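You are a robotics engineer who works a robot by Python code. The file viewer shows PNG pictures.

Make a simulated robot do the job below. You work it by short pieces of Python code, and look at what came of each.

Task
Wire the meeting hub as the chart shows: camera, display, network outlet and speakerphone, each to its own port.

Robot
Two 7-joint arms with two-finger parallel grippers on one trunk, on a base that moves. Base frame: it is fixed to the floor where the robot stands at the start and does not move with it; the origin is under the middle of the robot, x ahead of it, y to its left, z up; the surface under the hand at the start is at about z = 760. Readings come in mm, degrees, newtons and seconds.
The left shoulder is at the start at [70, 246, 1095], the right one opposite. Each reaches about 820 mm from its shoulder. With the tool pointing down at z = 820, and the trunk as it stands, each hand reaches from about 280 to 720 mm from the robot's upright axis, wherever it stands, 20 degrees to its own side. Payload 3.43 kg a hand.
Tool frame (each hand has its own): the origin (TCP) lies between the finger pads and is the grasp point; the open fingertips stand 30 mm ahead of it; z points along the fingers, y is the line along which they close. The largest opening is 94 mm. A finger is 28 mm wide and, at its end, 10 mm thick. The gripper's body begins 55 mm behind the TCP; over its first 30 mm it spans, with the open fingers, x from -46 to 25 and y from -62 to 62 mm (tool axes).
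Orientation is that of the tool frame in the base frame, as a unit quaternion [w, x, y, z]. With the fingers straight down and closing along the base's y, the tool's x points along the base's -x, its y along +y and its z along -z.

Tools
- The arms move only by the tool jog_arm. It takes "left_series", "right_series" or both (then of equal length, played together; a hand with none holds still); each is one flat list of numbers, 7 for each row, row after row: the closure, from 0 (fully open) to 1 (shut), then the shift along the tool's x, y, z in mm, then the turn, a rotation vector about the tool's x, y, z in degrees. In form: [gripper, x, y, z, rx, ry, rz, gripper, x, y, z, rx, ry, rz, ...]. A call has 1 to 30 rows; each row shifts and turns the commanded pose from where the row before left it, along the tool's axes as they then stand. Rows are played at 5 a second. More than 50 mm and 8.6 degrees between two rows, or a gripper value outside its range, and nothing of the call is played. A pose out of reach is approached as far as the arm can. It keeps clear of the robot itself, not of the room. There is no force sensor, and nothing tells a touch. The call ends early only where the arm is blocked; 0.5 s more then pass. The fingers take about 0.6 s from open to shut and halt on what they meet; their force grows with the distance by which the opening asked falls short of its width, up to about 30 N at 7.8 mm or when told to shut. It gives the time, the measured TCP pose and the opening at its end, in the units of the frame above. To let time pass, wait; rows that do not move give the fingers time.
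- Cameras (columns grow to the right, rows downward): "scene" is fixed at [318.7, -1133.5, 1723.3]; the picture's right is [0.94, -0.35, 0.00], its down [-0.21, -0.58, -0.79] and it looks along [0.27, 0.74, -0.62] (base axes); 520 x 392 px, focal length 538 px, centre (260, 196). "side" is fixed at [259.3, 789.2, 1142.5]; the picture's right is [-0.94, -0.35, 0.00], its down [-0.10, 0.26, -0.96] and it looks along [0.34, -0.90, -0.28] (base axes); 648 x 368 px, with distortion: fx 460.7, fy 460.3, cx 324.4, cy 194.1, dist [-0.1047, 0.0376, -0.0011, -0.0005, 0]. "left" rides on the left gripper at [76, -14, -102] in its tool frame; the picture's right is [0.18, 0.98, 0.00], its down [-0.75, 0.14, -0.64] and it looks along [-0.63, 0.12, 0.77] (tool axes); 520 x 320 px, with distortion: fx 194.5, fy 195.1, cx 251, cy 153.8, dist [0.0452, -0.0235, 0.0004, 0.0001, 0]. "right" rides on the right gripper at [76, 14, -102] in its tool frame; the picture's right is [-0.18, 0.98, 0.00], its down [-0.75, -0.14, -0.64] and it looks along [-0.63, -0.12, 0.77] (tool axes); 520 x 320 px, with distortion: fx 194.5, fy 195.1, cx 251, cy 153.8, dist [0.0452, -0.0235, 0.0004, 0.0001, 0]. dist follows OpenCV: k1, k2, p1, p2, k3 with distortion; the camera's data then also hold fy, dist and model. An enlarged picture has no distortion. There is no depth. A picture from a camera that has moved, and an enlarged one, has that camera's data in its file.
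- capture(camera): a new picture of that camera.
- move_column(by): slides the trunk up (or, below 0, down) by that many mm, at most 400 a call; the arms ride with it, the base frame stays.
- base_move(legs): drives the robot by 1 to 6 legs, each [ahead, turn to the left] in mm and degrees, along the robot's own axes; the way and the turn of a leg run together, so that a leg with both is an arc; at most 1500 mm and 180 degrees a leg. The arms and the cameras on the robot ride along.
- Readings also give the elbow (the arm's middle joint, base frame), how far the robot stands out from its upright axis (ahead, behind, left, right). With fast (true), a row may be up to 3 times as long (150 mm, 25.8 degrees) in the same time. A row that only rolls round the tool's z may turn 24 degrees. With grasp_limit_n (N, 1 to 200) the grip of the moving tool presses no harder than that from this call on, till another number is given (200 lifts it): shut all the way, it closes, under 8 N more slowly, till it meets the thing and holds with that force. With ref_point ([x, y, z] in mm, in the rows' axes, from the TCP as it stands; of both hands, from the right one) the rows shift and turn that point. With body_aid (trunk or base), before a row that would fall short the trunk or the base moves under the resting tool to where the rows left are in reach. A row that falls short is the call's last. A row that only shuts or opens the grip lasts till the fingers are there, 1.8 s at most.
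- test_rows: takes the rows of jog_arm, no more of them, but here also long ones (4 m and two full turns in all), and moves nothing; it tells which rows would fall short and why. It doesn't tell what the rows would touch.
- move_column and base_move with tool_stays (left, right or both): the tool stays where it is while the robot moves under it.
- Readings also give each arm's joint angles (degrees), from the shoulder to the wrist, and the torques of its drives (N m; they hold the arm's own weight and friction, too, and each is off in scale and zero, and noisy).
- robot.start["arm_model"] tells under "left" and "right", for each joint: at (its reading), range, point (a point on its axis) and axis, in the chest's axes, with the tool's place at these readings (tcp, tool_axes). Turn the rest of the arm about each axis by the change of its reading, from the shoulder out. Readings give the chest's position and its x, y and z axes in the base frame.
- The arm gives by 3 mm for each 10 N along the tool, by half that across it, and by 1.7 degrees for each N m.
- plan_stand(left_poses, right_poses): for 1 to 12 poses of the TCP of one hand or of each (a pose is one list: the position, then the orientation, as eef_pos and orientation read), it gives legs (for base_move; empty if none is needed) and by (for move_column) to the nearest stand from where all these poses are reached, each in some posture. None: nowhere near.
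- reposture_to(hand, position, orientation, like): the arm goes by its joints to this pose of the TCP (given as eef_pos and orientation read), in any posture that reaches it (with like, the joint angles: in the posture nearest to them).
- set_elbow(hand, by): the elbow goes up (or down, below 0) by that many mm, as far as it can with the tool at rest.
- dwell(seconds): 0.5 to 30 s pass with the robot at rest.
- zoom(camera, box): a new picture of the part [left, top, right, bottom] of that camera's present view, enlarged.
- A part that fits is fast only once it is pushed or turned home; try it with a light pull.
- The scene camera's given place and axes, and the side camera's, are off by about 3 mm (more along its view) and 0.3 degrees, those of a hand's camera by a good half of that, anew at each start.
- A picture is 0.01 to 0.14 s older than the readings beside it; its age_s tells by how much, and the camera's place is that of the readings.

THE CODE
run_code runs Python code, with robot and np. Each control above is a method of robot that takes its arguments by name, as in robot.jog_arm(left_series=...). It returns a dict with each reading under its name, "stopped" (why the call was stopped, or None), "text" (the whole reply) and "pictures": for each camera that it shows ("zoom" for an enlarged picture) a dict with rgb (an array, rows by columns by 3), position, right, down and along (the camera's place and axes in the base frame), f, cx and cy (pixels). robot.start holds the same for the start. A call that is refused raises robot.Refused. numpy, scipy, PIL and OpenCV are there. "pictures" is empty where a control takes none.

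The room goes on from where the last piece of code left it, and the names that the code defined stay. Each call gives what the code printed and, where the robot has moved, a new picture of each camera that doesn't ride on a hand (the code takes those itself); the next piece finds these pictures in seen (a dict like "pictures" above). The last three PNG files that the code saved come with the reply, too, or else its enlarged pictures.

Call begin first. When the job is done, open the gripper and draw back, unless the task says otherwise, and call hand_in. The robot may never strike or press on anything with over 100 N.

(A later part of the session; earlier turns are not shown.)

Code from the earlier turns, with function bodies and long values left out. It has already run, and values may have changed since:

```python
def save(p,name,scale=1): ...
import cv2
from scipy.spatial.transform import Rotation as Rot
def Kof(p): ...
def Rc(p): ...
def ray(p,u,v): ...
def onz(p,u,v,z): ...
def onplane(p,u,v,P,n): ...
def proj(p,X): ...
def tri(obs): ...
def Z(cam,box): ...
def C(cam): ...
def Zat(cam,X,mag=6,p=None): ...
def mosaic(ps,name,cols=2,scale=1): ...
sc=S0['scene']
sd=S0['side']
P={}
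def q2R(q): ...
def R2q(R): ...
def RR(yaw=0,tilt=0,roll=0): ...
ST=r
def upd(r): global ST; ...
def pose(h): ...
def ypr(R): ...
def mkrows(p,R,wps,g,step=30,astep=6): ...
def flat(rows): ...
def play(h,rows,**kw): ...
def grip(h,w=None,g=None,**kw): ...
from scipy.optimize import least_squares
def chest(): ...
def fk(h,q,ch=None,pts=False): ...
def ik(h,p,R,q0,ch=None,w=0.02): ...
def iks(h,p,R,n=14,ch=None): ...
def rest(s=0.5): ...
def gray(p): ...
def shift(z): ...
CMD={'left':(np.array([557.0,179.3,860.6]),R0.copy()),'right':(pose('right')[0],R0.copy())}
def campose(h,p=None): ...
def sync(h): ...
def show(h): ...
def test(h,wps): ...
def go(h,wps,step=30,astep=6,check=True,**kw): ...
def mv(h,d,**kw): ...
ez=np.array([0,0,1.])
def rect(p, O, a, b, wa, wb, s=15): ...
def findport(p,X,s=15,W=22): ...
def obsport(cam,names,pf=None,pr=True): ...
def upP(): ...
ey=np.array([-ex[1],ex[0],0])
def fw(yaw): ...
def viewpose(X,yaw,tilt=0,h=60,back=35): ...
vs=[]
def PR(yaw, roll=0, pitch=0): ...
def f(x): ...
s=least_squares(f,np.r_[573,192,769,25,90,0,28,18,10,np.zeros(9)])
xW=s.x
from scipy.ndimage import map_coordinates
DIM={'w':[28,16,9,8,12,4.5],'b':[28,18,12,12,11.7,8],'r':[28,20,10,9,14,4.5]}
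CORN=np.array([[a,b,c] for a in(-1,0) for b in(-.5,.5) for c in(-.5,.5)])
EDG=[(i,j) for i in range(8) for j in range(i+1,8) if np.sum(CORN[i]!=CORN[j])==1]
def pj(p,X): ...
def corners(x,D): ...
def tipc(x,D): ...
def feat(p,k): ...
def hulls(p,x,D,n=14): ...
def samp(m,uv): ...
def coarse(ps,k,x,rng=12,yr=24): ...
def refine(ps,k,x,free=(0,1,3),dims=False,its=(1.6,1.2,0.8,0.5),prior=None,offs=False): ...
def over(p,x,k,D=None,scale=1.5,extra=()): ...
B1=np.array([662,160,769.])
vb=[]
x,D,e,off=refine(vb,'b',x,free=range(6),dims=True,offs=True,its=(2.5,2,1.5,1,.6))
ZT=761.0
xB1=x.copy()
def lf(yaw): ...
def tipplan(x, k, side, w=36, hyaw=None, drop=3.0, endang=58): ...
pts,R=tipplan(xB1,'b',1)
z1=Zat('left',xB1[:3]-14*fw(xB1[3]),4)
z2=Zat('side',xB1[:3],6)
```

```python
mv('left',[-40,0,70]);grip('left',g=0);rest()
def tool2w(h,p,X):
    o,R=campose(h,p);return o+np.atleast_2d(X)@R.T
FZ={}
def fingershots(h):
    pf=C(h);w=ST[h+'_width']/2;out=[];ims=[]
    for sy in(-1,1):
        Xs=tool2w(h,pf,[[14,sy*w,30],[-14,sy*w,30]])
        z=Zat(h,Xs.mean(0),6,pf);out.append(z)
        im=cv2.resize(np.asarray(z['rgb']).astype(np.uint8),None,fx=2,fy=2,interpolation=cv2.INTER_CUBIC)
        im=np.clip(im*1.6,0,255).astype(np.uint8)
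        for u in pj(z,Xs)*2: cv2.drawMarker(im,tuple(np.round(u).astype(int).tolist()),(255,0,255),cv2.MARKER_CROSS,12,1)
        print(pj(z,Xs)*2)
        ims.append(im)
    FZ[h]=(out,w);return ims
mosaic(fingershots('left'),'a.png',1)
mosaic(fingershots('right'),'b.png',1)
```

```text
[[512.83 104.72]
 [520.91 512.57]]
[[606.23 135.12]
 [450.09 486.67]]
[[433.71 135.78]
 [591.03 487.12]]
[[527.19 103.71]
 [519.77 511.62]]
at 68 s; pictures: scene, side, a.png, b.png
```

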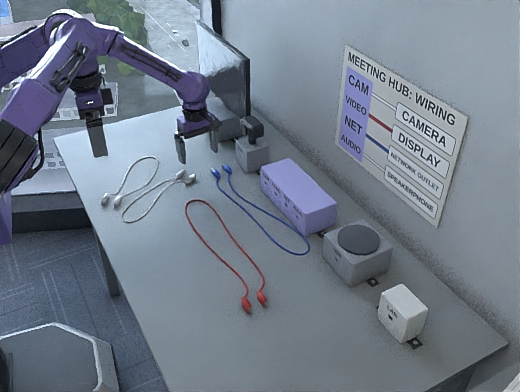

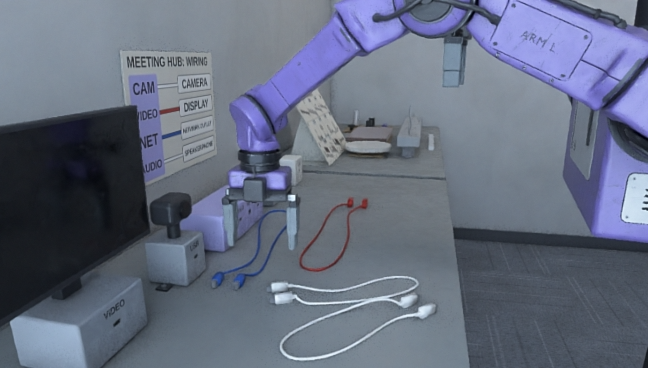

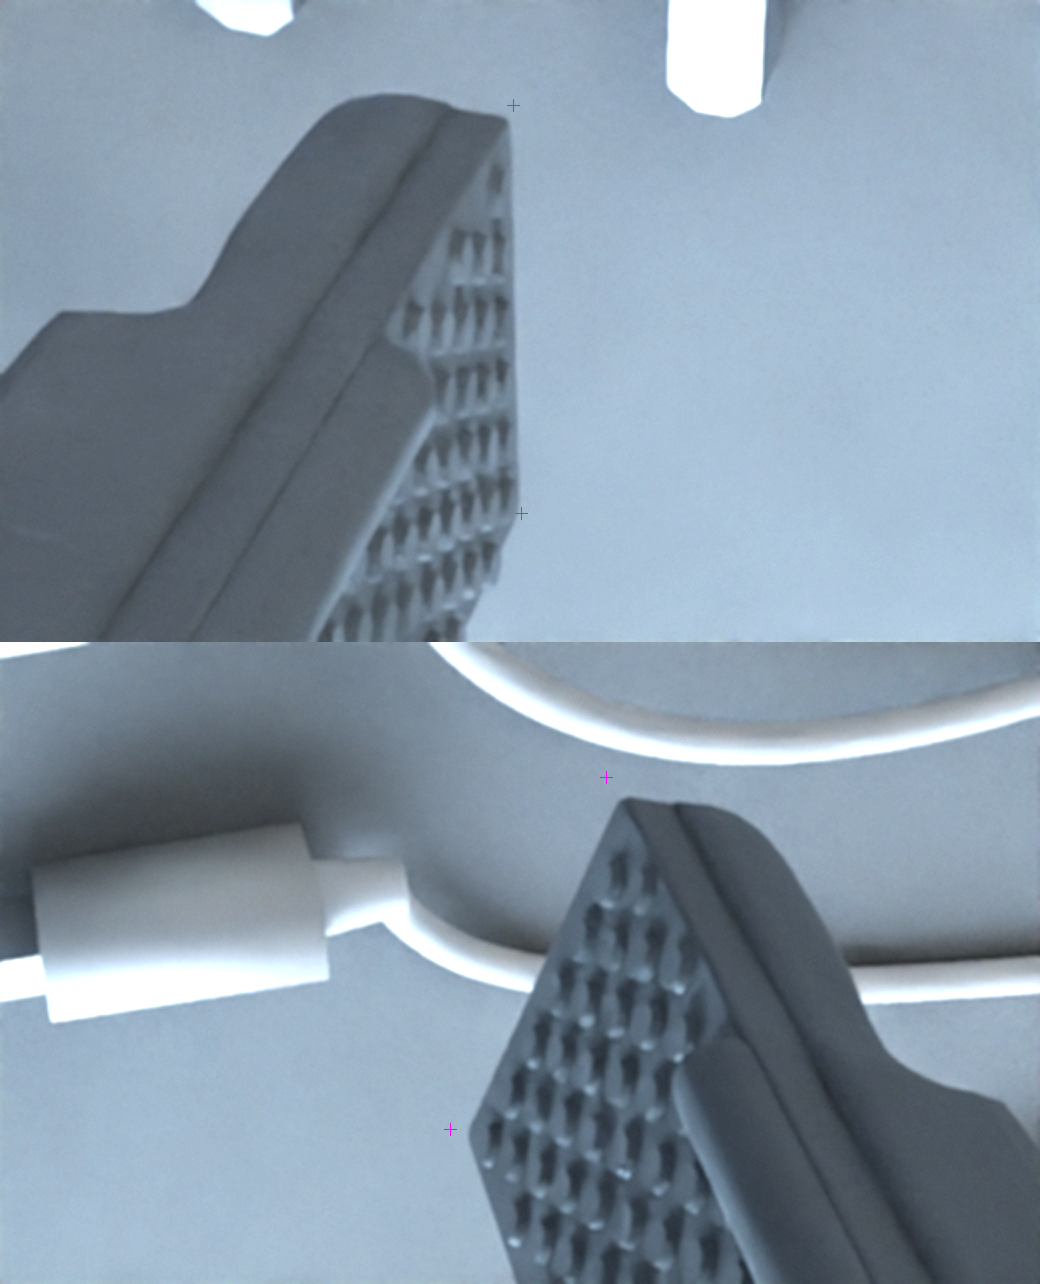

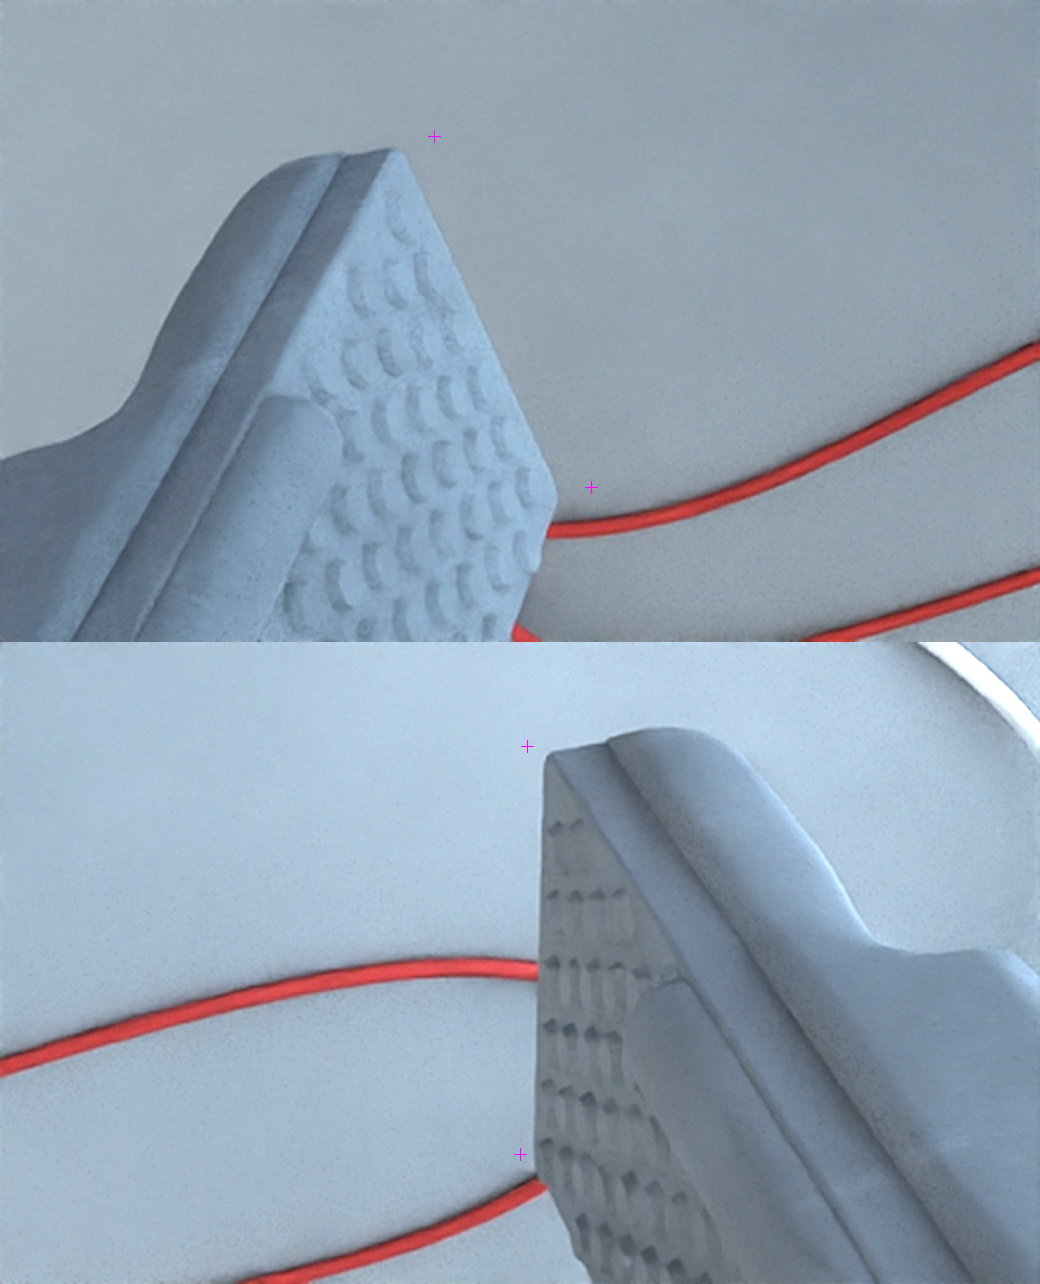

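```python
FP={'left':[],'right':[]}
for h,px in (('left',[(509,118),(519,512),(627,154),(469,493)]),('right',[(400,147),(557,495),(546,110),(535,530)])):
    zs_,w=FZ[h]
    FP[h]+=[(zs_[0],14,-w,px[0]),(zs_[0],-14,-w,px[1]),(zs_[1],14,w,px[2]),(zs_[1],-14,w,px[3])]
ims=[]
for h in('left','right'):
    grip(h,34);rest();print(ST[h+'_width'])
    mosaic(fingershots(h),h+'.png',1)
```

```text
34.3
[[544.65 115.19]
 [495.41 501.56]]
[[578.26 127.12]
 [469.82 492.14]]
34.3
[[460.84 126.82]
 [570.31 492.11]]
[[494.32 115.07]
 [544.4  500.78]]
at 71 s; pictures: scene, side, left.png, right.png
```

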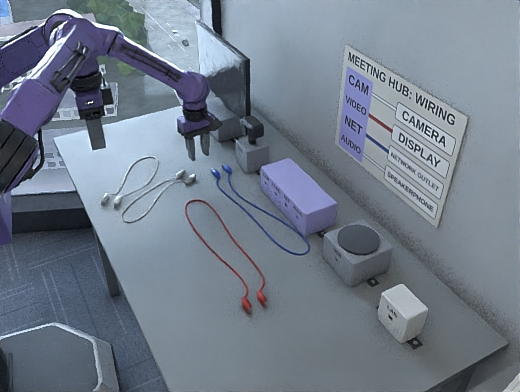

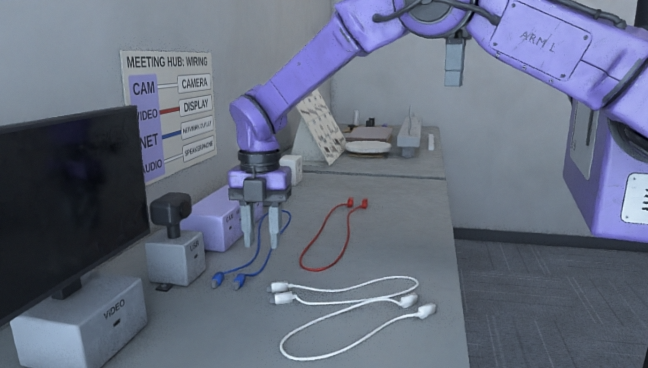

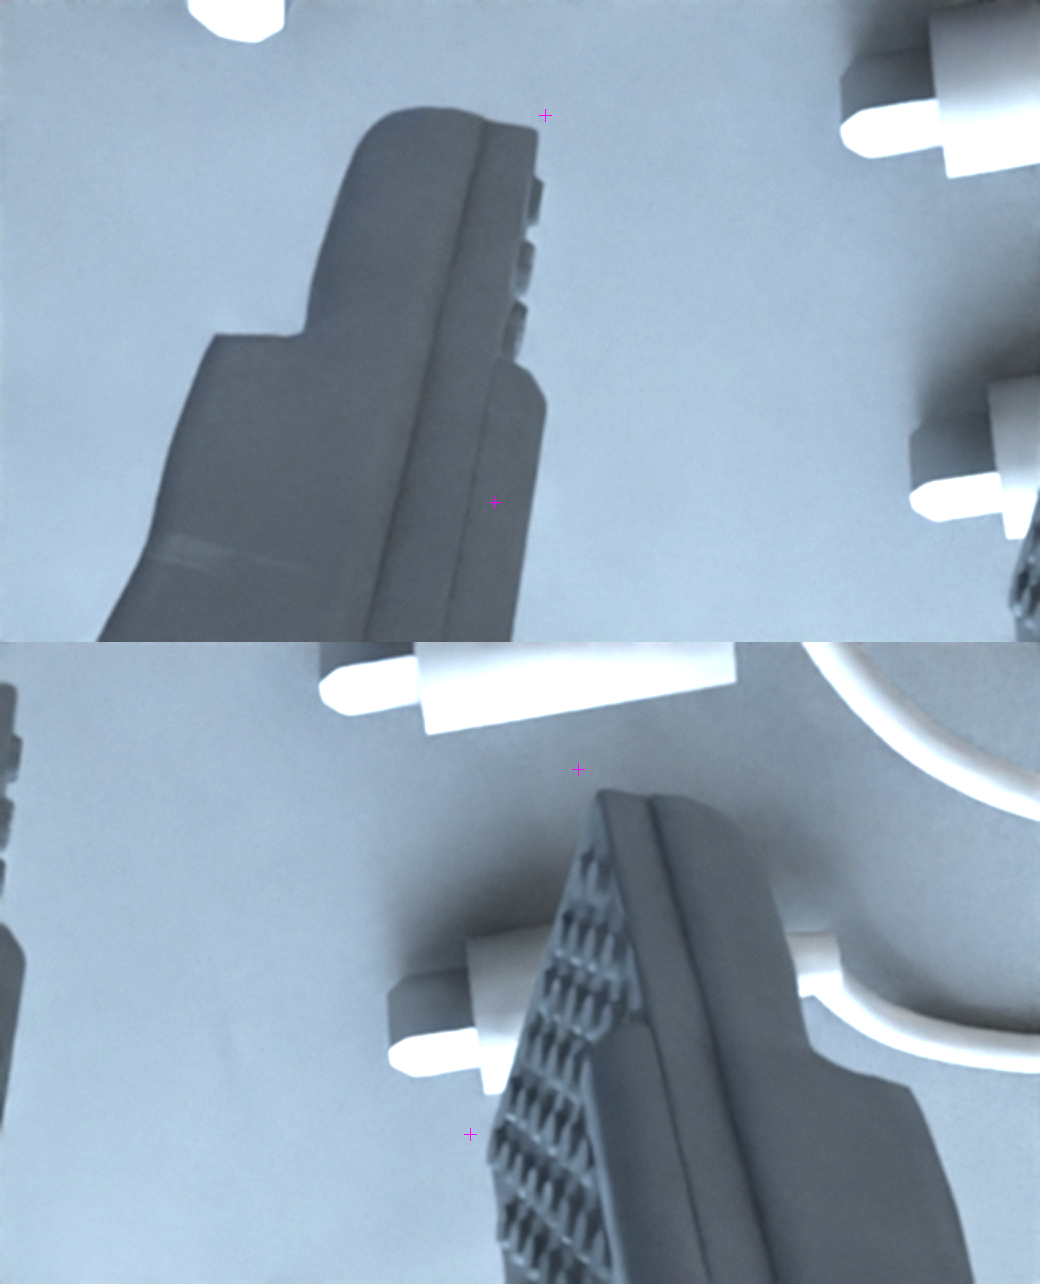

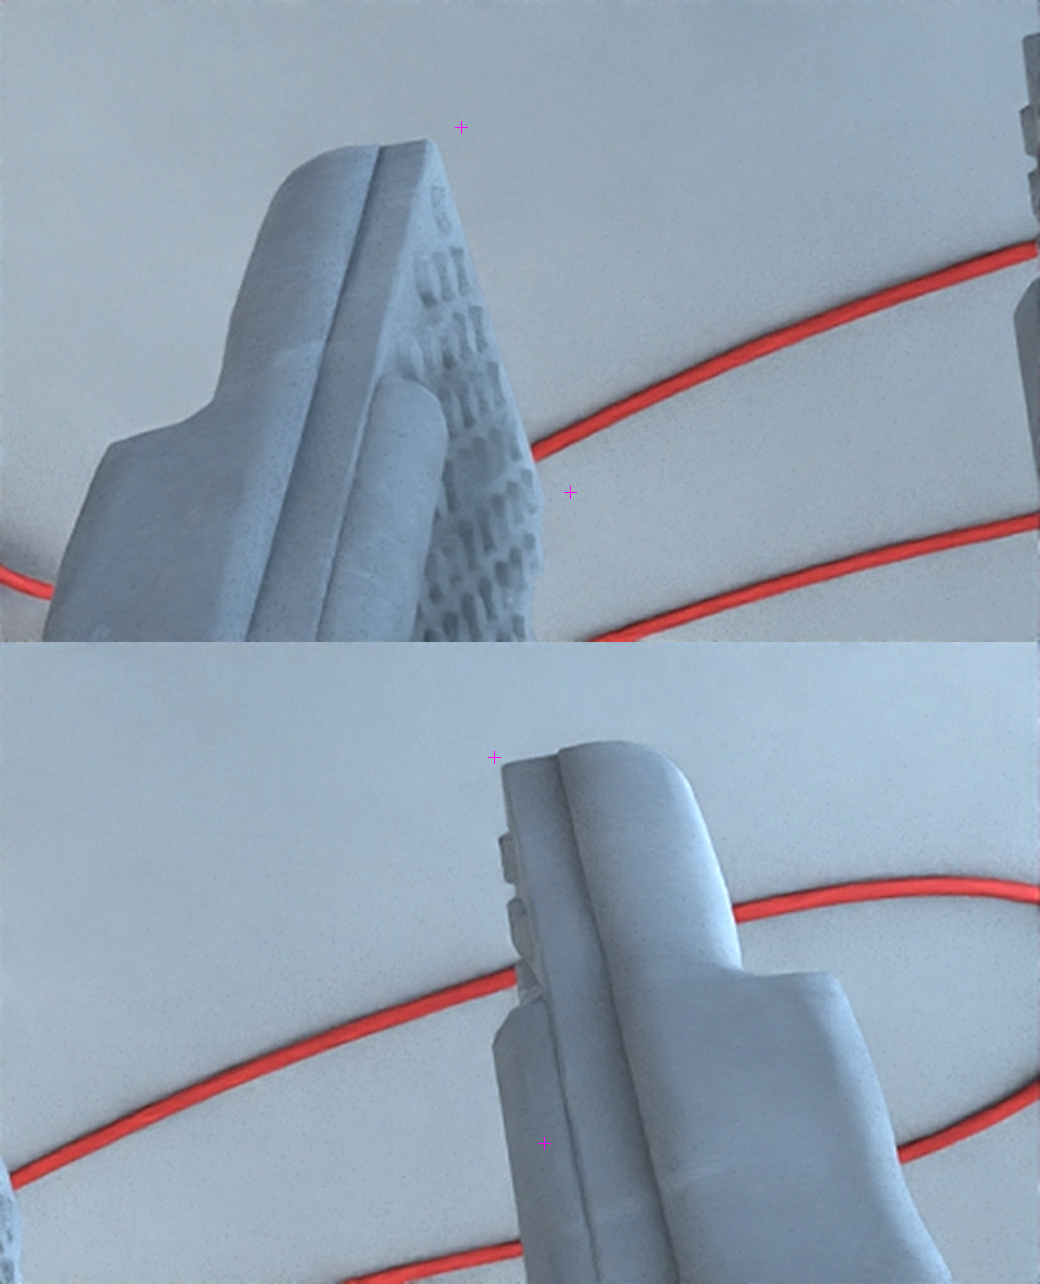

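```python
for h,px in (('left',[(538,128),None,(600,146),(490,497)]),('right',[(430,139),(541,498),(502,122),None])):
    zs_,w=FZ[h]
    for (z,a,b),u in zip([(zs_[0],14,-w),(zs_[0],-14,-w),(zs_[1],14,w),(zs_[1],-14,w)],px):
        if u: FP[h].append((z,a,b,u))
FO={}
for h in FP:
    def f(v):
        return np.concatenate([pj(z,tool2w(h,z,np.array([a+np.sign(a)*v[4],b+np.sign(b)*v[3],30])+v[:3]))[0]-np.array(u)/2 for z,a,b,u in FP[h]])
    s=least_squares(f,np.zeros(5));print(h,s.x,s.fun.round(1));FO[h]=s.x[:3]
```

```text
left [-0.56  0.69  0.04  0.93 -0.38] [ 0.   0.5 -0.8  1.  -1.2 -0.9  1.  -0.6  0.4  0.3 -0.3 -0.6  1.   0.2]
right [ 0.65 -0.58 -2.13  0.98 -0.13] [-1.1  1.2  1.2  2.6 -1.1 -0.6 -0.3 -6.   0.1  0.3  1.1  3.3  0.4 -0.4]
at 71 s; pictures: none, as the robot has not moved
```

```python
FO['right']=np.array([0.5,-0.58,-1.7])
def hp(h,p=None):
    o,R=campose(h,p);return o+R@FO[h],R
def sync(h,p=None,mix=0.25):
    o,R=hp(h,p);CMD[h]=(o*(1-mix)+mix*(pose(h)[0]+R@FO[h]),R)
def fine(h,p,R,n=1,**kw):
    ok=go(h,[(p,R)],**kw)
    for i in range(n):
        rest();sync(h)
        if np.linalg.norm(CMD[h][0]-p)<0.7 and np.degrees(Rot.from_matrix(CMD[h][1].T@R).magnitude())<0.3: break
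        go(h,[(p,R)],check=False)
    return ok
def fitflat(h,k,x,edge,mag=4,rng=8,yr=16,docoarse=True):
    x=np.array(x,float);x[2]=ZT+DIM[k][1 if edge else 2]/2;x[4]=90 if edge else 0;x[5]=0
    z=Zat(h,x[:3]-10*fw(x[3]),mag)
    if docoarse: x=coarse([z],k,x,rng,yr)
    x,D,e,_=refine([z],k,x)
    return x,z,e
pts,R=tipplan(xB1,'b',1,w=34)
fine('left',pts[0]+15*ez,R)
x,z,e=fitflat('left','b',xB1,True);print(x,e);sync('left',z)
pts,R=tipplan(x,'b',1,w=34)
go('left',[(pts[0],R)],step=8);rest();show('left')
s1=Zat('side',xB1[:3],6)
go('left',[(p,R) for p in pts[1:5]],step=3);rest();s2=Zat('side',xB1[:3],6)
go('left',[(p,R) for p in pts[5:]],step=3);rest();s3=Zat('side',xB1[:3],6)
mv('left',[0,0,25]);rest();s4=Zat('side',xB1[:3],6)
mosaic([s1,s2,s3,s4],'a.png',2)
```

```text
pos err [ 1.54 -1.07 -2.4 ]
[661.48 161.6  768.   104.11  90.     0.  ] 0.0873626955151091
left cmd [658.1  146.32 802.  ] [104.11  -0.     0.  ] | read [658.  144.1 801.8] cam [658.02 143.06 803.36] [104.11  -0.42   0.03] w 34.3 q [102.  -4.  15.  42.   5. -72. 139.]
pos err [ 1.1  -3.   -2.01]
at 80 s; pictures: scene, side, a.png
```

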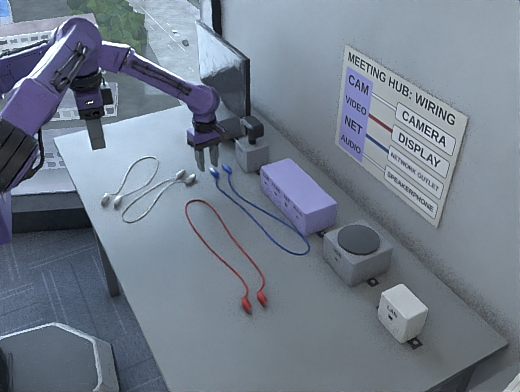

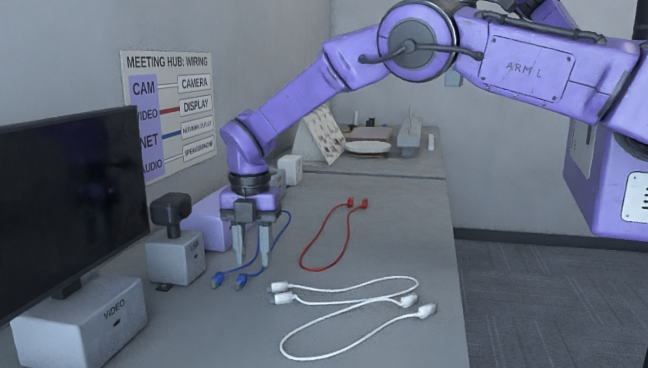

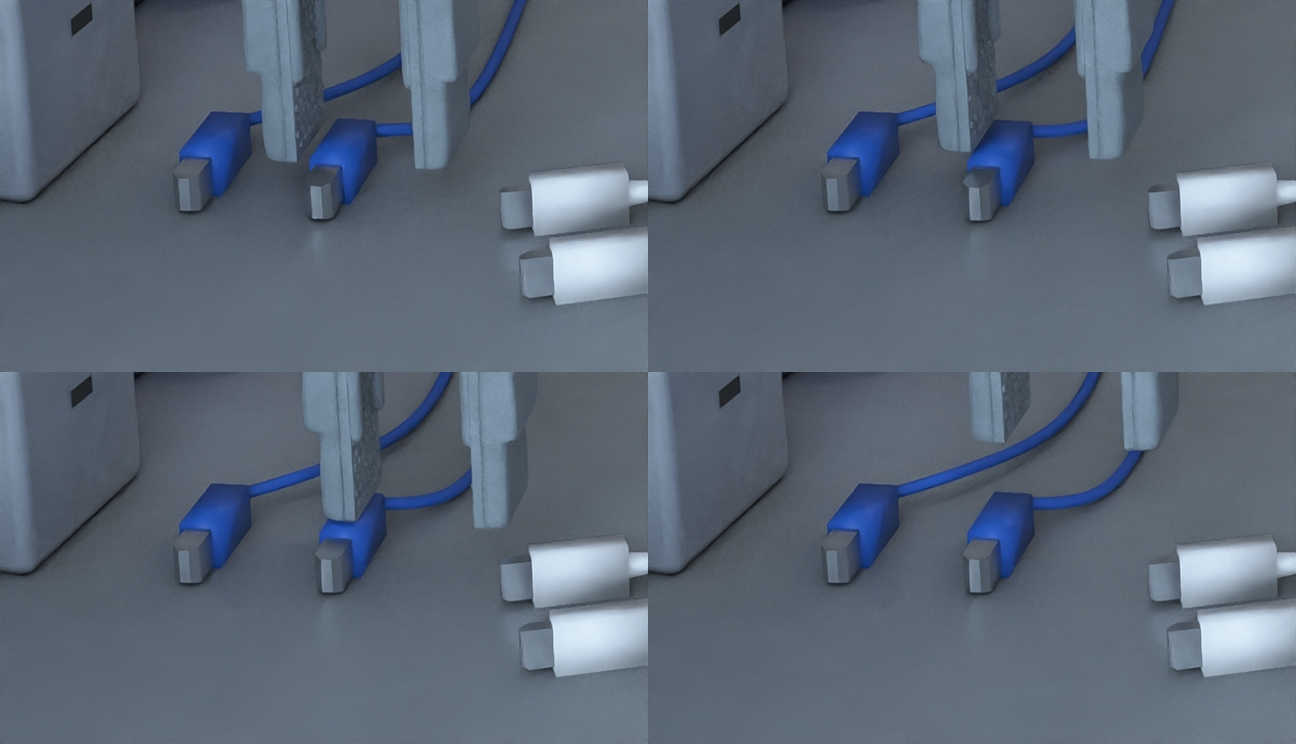

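```python
xW3=np.array([574.2,187.4,769,35.3,90,0])
pts,R=tipplan(xW3,'w',1,w=34)
go('left',[(CMD['left'][0]+20*ez,CMD['left'][1]),(pts[0]+35*ez,R)]);fine('left',pts[0]+15*ez,R)
x,z,e=fitflat('left','w',xW3,True);print(x,e);sync('left',z)
pts,R=tipplan(x,'w',1,w=34,drop=4.5)
go('left',[(pts[0],R)],step=8);rest();show('left')
c=x[:3]-14*fw(x[3]);pf=C('left')
s=[Zat('left',c,4,pf),Zat('scene',c,6)]
for i in range(3):
    mv('left',lf(x[3])*(8 if i==0 else 5)+0.7*ez,step=3);rest();s+=[Zat('left',c,4),Zat('scene',c,6)]
mosaic(s[0::2]+s[1::2],'a.png',4,0.9)
```

```text
pos err [ 0.94 -2.95  0.2 ]
[574.65 185.87 769.    35.25  90.     0.  ] 0.04789520687654776
left cmd [558.31 184.73 802.5 ] [35.25 -0.    0.  ] | read [556.8 185.8 802.2] cam [556.54 186.14 804.4 ] [34.98 -0.03  0.16] w 34.3 q [120.  13.  24.  85. -26. -53.  80.]
at 91 s; pictures: scene, side, a.png
```

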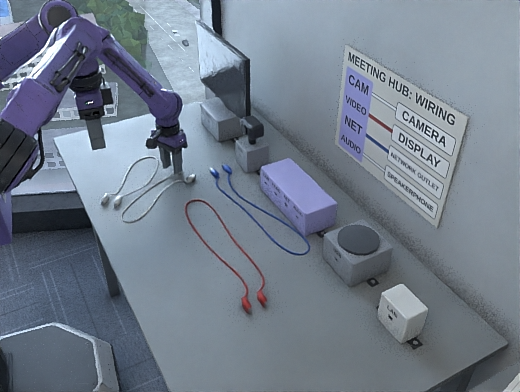

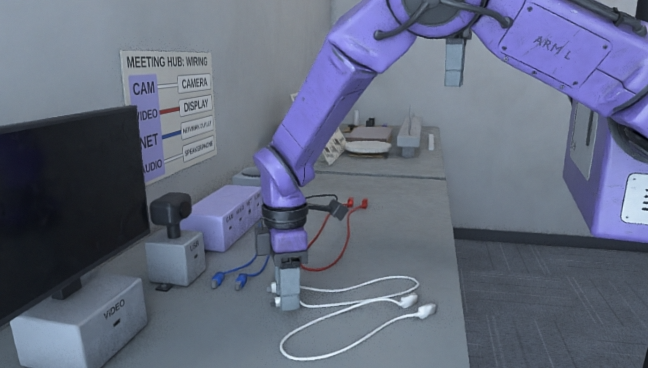

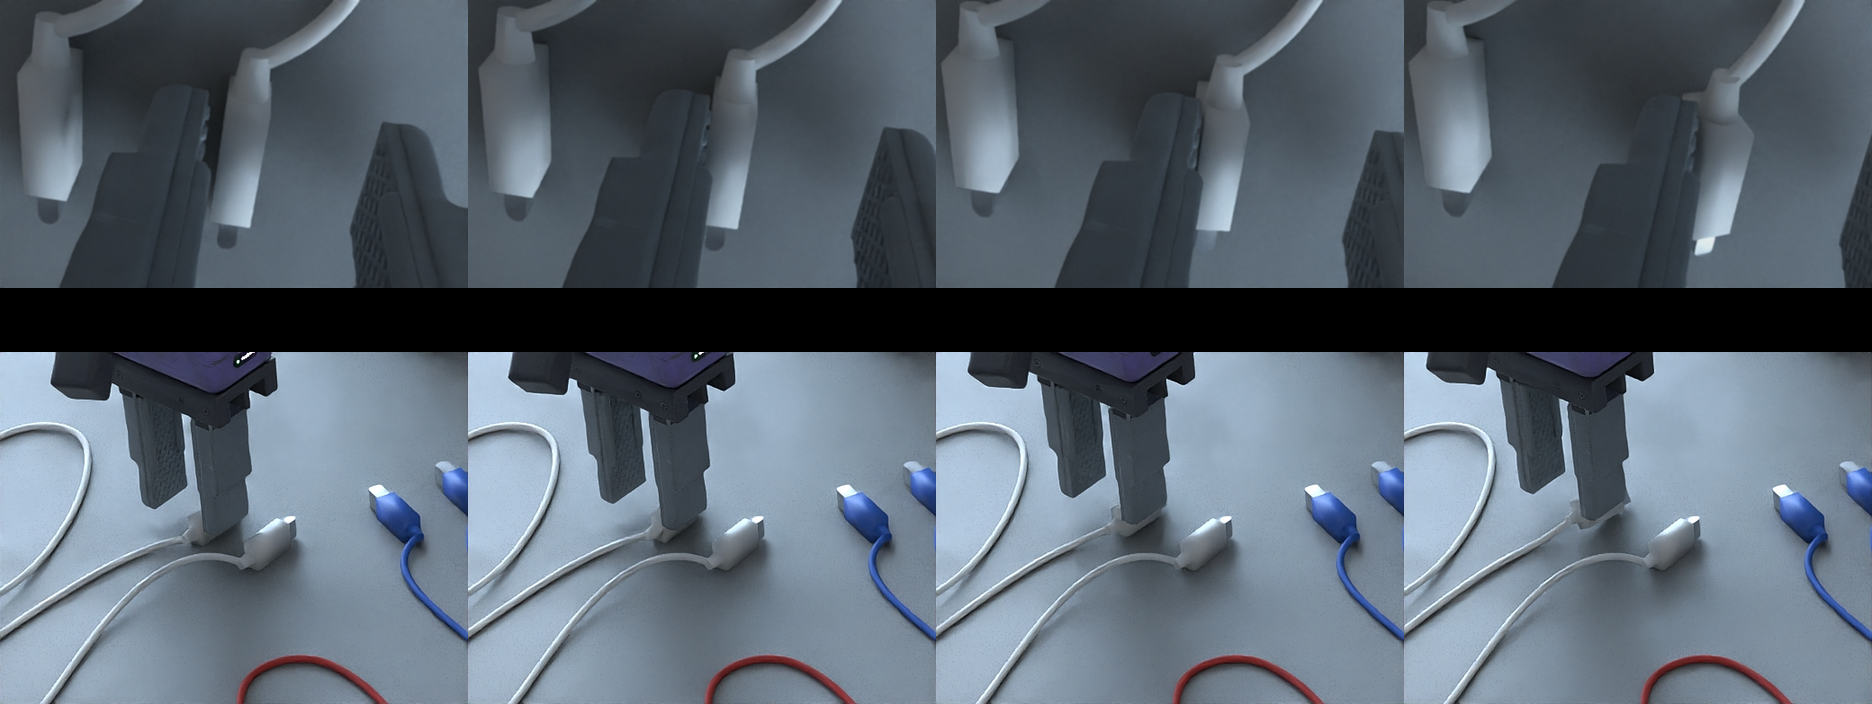

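```python
s=[]
for d in [lf(x[3])*3-1.5*ez,lf(x[3])*2-1.5*ez,-1.5*ez,20*ez]:
    mv('left',d,step=3);rest();s+=[Zat('left',c+10*lf(x[3]),4),Zat('side',c,6)]
mosaic(s[0::2]+s[1::2],'a.png',4,0.75)
```

```text
at 97 s; pictures: scene, side, a.png
```

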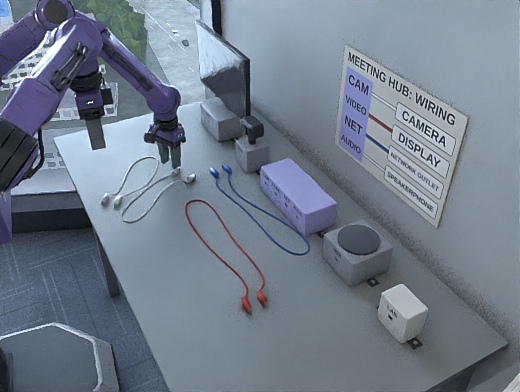

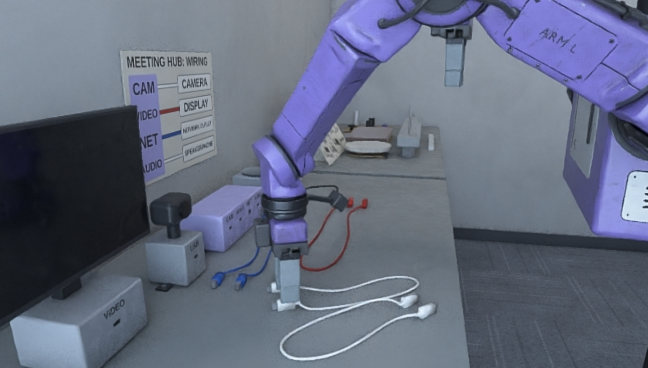

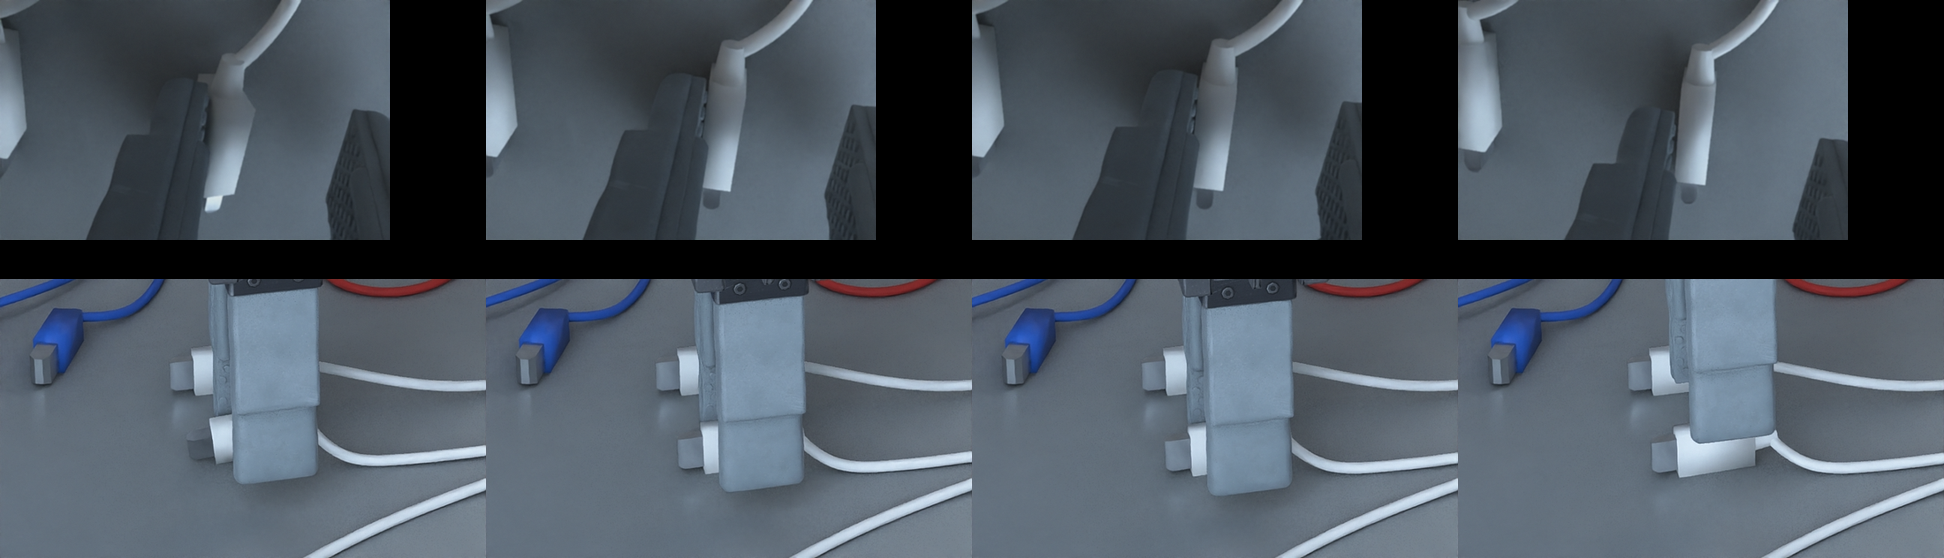

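```python
go('left',[(np.array([520,230,930.]),RR(10,0))])
H=np.array([540,0,890.])
for h,ro,ti in(('left',-45,0),('right',45,25),('left',-45,25),('right',45,0)):
    R=RR(0,ti,ro);print(h,ro,ti)
    iks(h,H-R[:,2]*22,R,n=8)
# robot and table
print('chest', onplane(sd,590,237,[0,110,0],[0,1,0]),onplane(sd,563,180,[0,-110,0],[0,1,0]))
for zz_ in (150,250,350): print(onz(sc,110,345,zz_),onz(sc,80,325,zz_))
print(ST['stands out'])
```

```text
left -45 0
left [105.  33.  61.  90. -21. -46.  38.] margin 54 elbow [ 322.  381. 1149.]
left [127.  10.  25.  90.  42. -45.  -4.] margin 33 elbow [ 314.  287. 1247.]
right 45 25
right [110.  38.  57. 111.  65.  21. -86.] margin 33 elbow [ 304. -406. 1160.]
right [  96.   43.   72.  111. -102.  -31.   99.] margin 33 elbow [ 300. -424. 1110.]
right [123.  28.  41. 111.  46.   6. -47.] margin 33 elbow [ 303. -366. 1221.]
left -45 25
left [123.  28.  41. 111.  48.   7. -50.] margin 33 elbow [ 303.  367. 1219.]
left [  96.   43.   72.  111. -102.  -32.   99.] margin 33 elbow [ 300.  424. 1109.]
left [125.  26.  39. 111.  30.   5. -29.] margin 33 elbow [ 302.  359. 1229.]
left [110.  38.  56. 111.  65.  20. -85.] margin 33 elbow [ 304.  405. 1163.]
right 45 0
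right [  81.   37.   94.   90.   97.   63. -155.] margin 17 elbow [ 315. -398. 1056.]
right [106.  33.  61.  90. -21. -46.  38.] margin 54 elbow [ 322. -381. 1149.]
right [128.   9.  24.  90.  44. -46.  -6.] margin 32 elbow [ 313. -281. 1250.]
chest [116.47 110.   911.34] [ 131.78 -110.    940.39]
[230.37 136.56 150.  ] [140.79 262.42 150.  ]
[235.99  55.83 250.  ] [152.1  173.69 250.  ]
[241.6  -24.89 350.  ] [163.41  84.97 350.  ]
[578.0, 272.0, 448.0, 481.0]
at 98 s; pictures: scene, side
```

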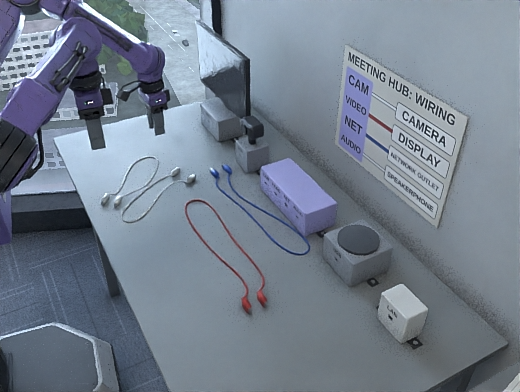

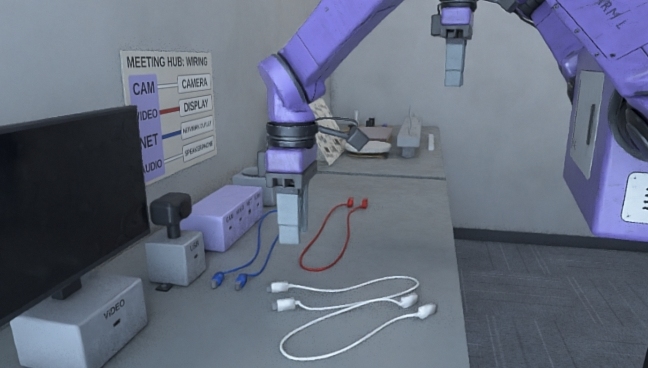

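```python
def repost(h,p,R,like):
    r=upd(robot.reposture_to(hand=h,position=[float(a) for a in p],orientation=R2q(R),like=[float(a) for a in like]))
    CMD[h]=(np.array(p,float),R.copy());rest();show(h)
q,e,m=ik('right',np.array([480,-260,1000.]),RR(0,0),np.array([125,30,25,90,-25,-70,35.]));print(q,e,m)
repost('right',[480,-260,1000],RR(0,0),q)
def base(legs,**kw):
    r=upd(robot.base_move(legs=legs,**kw));rest();print(ST['robot x, y, heading'],ST['chest position'])
    for h in('left','right'): sync(h)
base([[110,0]])
RD=np.array([596,-358,770.])
go('right',[viewpose(RD,0,0,90,30)]);rest();show('right')
pf=C('right');save(pf,'a.png',2);save(Zat('right',RD,3,pf),'b.png',2)
```

```text
[ 124.45   57.72   64.68  106.72  -36.93 -108.64   79.74] 0.003538309999083714 37.277934904218085
right cmd [ 480. -260. 1000.] [-0. -0.  0.] | read [ 479.9 -259.7  999.9] cam [ 479.54 -259.64  999.92] [0.15 0.12 0.15] w 34.3 q [ 129.   56.   59.  107.  -36. -105.   77.]
[107.4, 2.2, 0.0] [108.9, 0.2, 1094.1]
right cmd [ 566. -358.  850.] [-0. -0.  0.] | read [ 565.6 -359.4  848.2] cam [ 564.41 -358.38  849.92] [0.31 0.13 0.23] w 34.3 q [117.  73.  50. 110. -61. -89.  60.]
at 108 s; pictures: scene, side, a.png, b.png
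```

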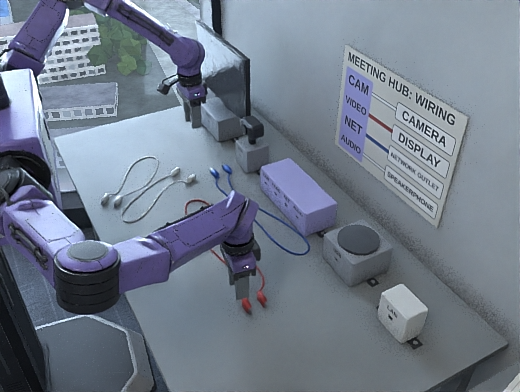

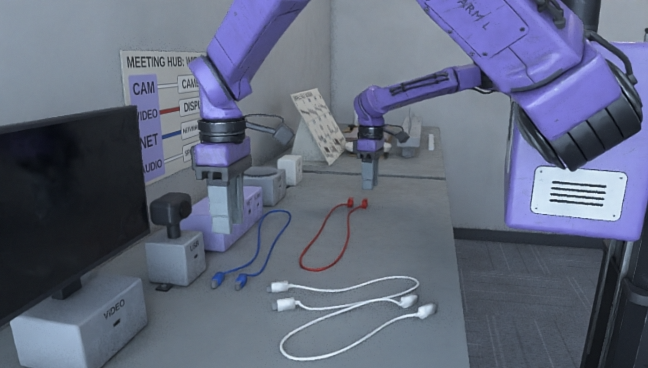

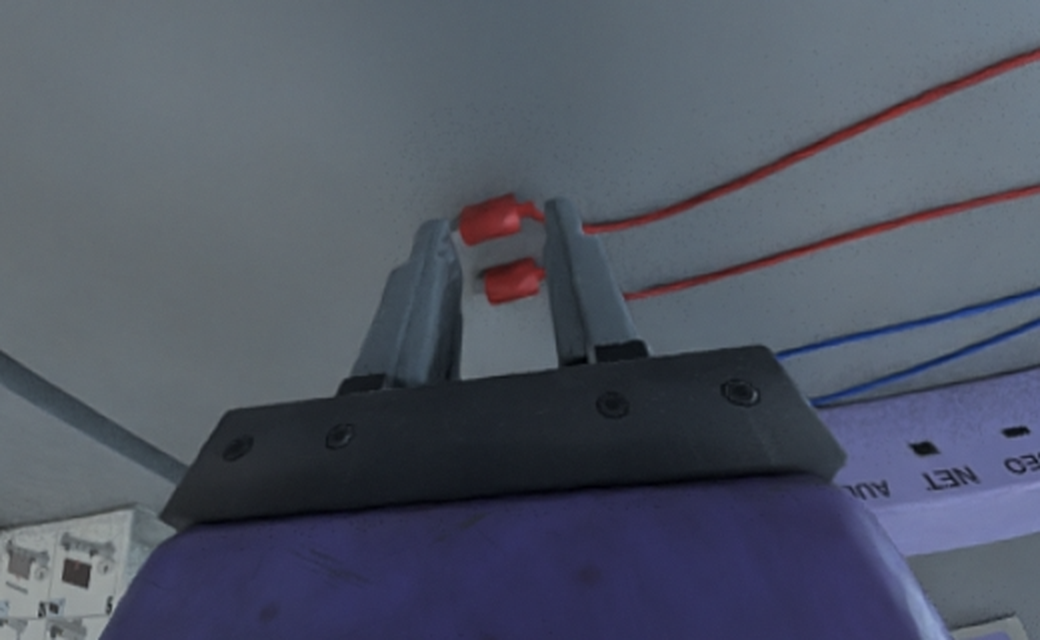

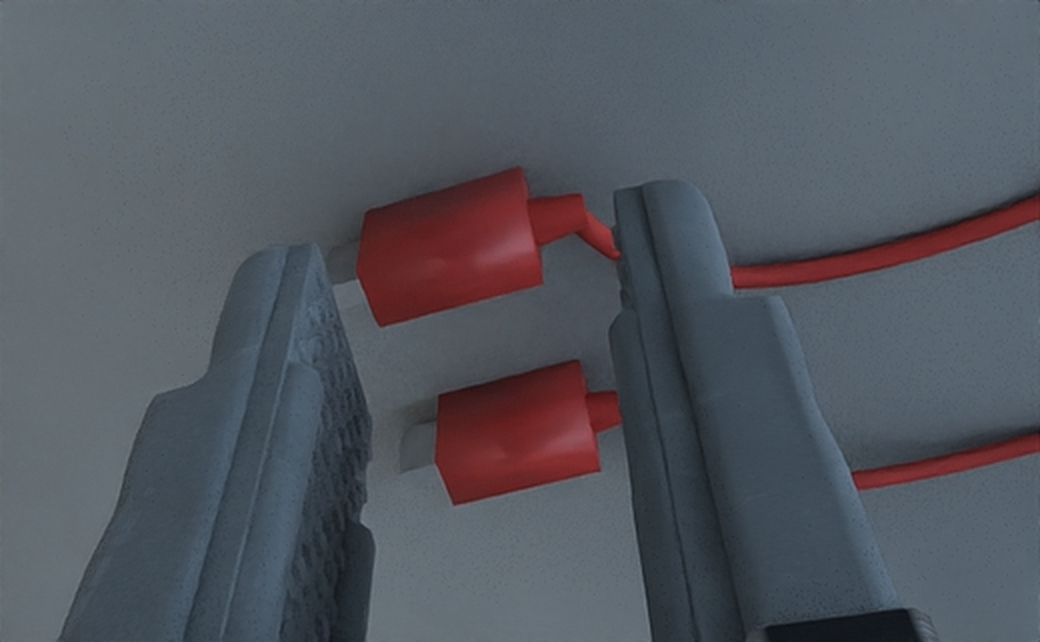

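```python
grip('right',g=0)
R1=np.array([582,-357,771.]);vr=[]
for yaw,tilt,back in [(0,10,30),(-45,10,20),(-85,0,0)]:
    go('right',[viewpose(R1,yaw,tilt,75,back)]);rest()
    vr.append(Zat('right',R1,4.5))
x=coarse(vr,'r',np.array([583,-371,771,-82,90,0.]));print(x)
x,D,e,off=refine(vr,'r',x,free=range(6),dims=True,offs=True,its=(2.5,2,1.5,1,.6));print(x,D,e,off);xR1=x.copy()
mosaic([over(p,x+np.r_[o,0,0,0],'r',D) for p,o in zip(vr,off)],'a.png',2)
P['NET']=P['CAM']-ey*113.4;P['AUDIO']=P['CAM']-ey*170;P['VIDEO']=P['CAM']-ey*56.7
P['spk']=np.array([823.5,-336,804.5]);P['lan']=np.array([853.5,-535,804.5])
ims=[]
go('right',[(np.array([640,-400,900.]),RR(0,20))])
for pos,R,names in [((740,-500,850),RR(0,40),['lan','spk']),((730,-420,840),RR(-20,35),['lan','spk']),((720,-330,850),RR(10,30),['spk','AUDIO','lan']),((700,-240,870),RR(25,20),['spk','AUDIO','NET']),((700,-135,835),RR(8,35),['NET','AUDIO','CAM']),((680,-60,850),RR(-15,30),['NET','VIDEO','AUDIO','CAM']),((670,-20,850),RR(20,25),['CAM','VIDEO','NET','camUSB'])]:
    try: go('right',[(np.array(pos,float),R)]);rest()
    except Exception as ex_: print(ex_);continue
    ims+=obsport('right',names)
mosaic(ims,'b.png',5,0.4);upP()
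```

```text
pos err [ 1.74 -0.24 -2.8 ]
[ 581. -381.  771.  -82.   90.    0.]
[ 580.72 -380.48  771.87  -83.62   89.87   -0.12] [28.13 21.09 10.96  9.   14.    4.5 ] 0.02401792697968193 [[ 0.44 -0.3  -0.18]
 [-0.7  -0.05  0.93]
 [ 0.17  0.35 -0.56]]
pos err [-0.1 -2.  -2.9]
pos err [-1.1 -1.5 -3.1]
right lan [ 853.71 -536.41  804.94] 13.8 x 9.6
right spk [ 822.91 -332.09  805.53] 13.6 x 5.8
right lan [ 854.35 -540.64  803.12] 14.1 x 9.7
right spk [ 823.22 -334.14  803.48] 13.8 x 5.9
right spk [ 823.52 -336.14  804.18] 13.6 x 5.8
right AUDIO [ 796.55 -157.51  805.1 ] 13.7 x 5.9
right lan [ 854.44 -541.22  803.29] 13.9 x 9.6
right spk [ 824.01 -339.35  803.01] 12.7 x 5.8
right AUDIO [ 796.9  -159.83  803.87] 13.7 x 6.0
right NET none
pos err [ 4.2  1.6 -0.6]
right NET [ 788.67 -105.46  804.05] 13.6 x 9.4
right AUDIO [ 797.37 -162.93  803.95] 13.9 x 6.0
right CAM [771.38   8.91 804.4 ] 13.8 x 5.9
pos err [2.9 0.8 1.3]
right NET [ 788.96 -107.36  804.45] 13.6 x 9.4
right VIDEO [780.32 -50.19 804.68] 15.7 x 5.9
right AUDIO [ 797.65 -164.77  804.21] 14.0 x 6.0
right CAM none
pos err [ 1.8 -1.1 -2.9]
right CAM [772.13   3.94 805.15] 13.7 x 5.9
right VIDEO [780.7  -52.73 805.02] 15.7 x 5.9
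right NET none
right camUSB none
CAM [770.4    5.03 805.3 ] [1.3 0.6 0.8 0.2 0.4 2.5 1.5]
VIDEO [782.71 -51.74 803.74] [0.3 0.4 1.1 1.1]
NET [ 785.74 -105.98  805.46] [0.4 0.4]
AUDIO [ 792.92 -161.58  806.16] [0.4 1.  1.  0.5 1.1 0.1]
camUSB [748.37 159.45 805.53] [0.5 0.6 0.4 0.7]
spk [ 816.33 -336.27  807.17] [0.8 1.5 0.2 0.9]
lan [ 846.96 -535.05  806.2 ] [0.8 0.7 0.1]
disp [714.31 387.15 806.63] [0.8 0.8]
at 133 s; pictures: scene, side, a.png, b.png
```

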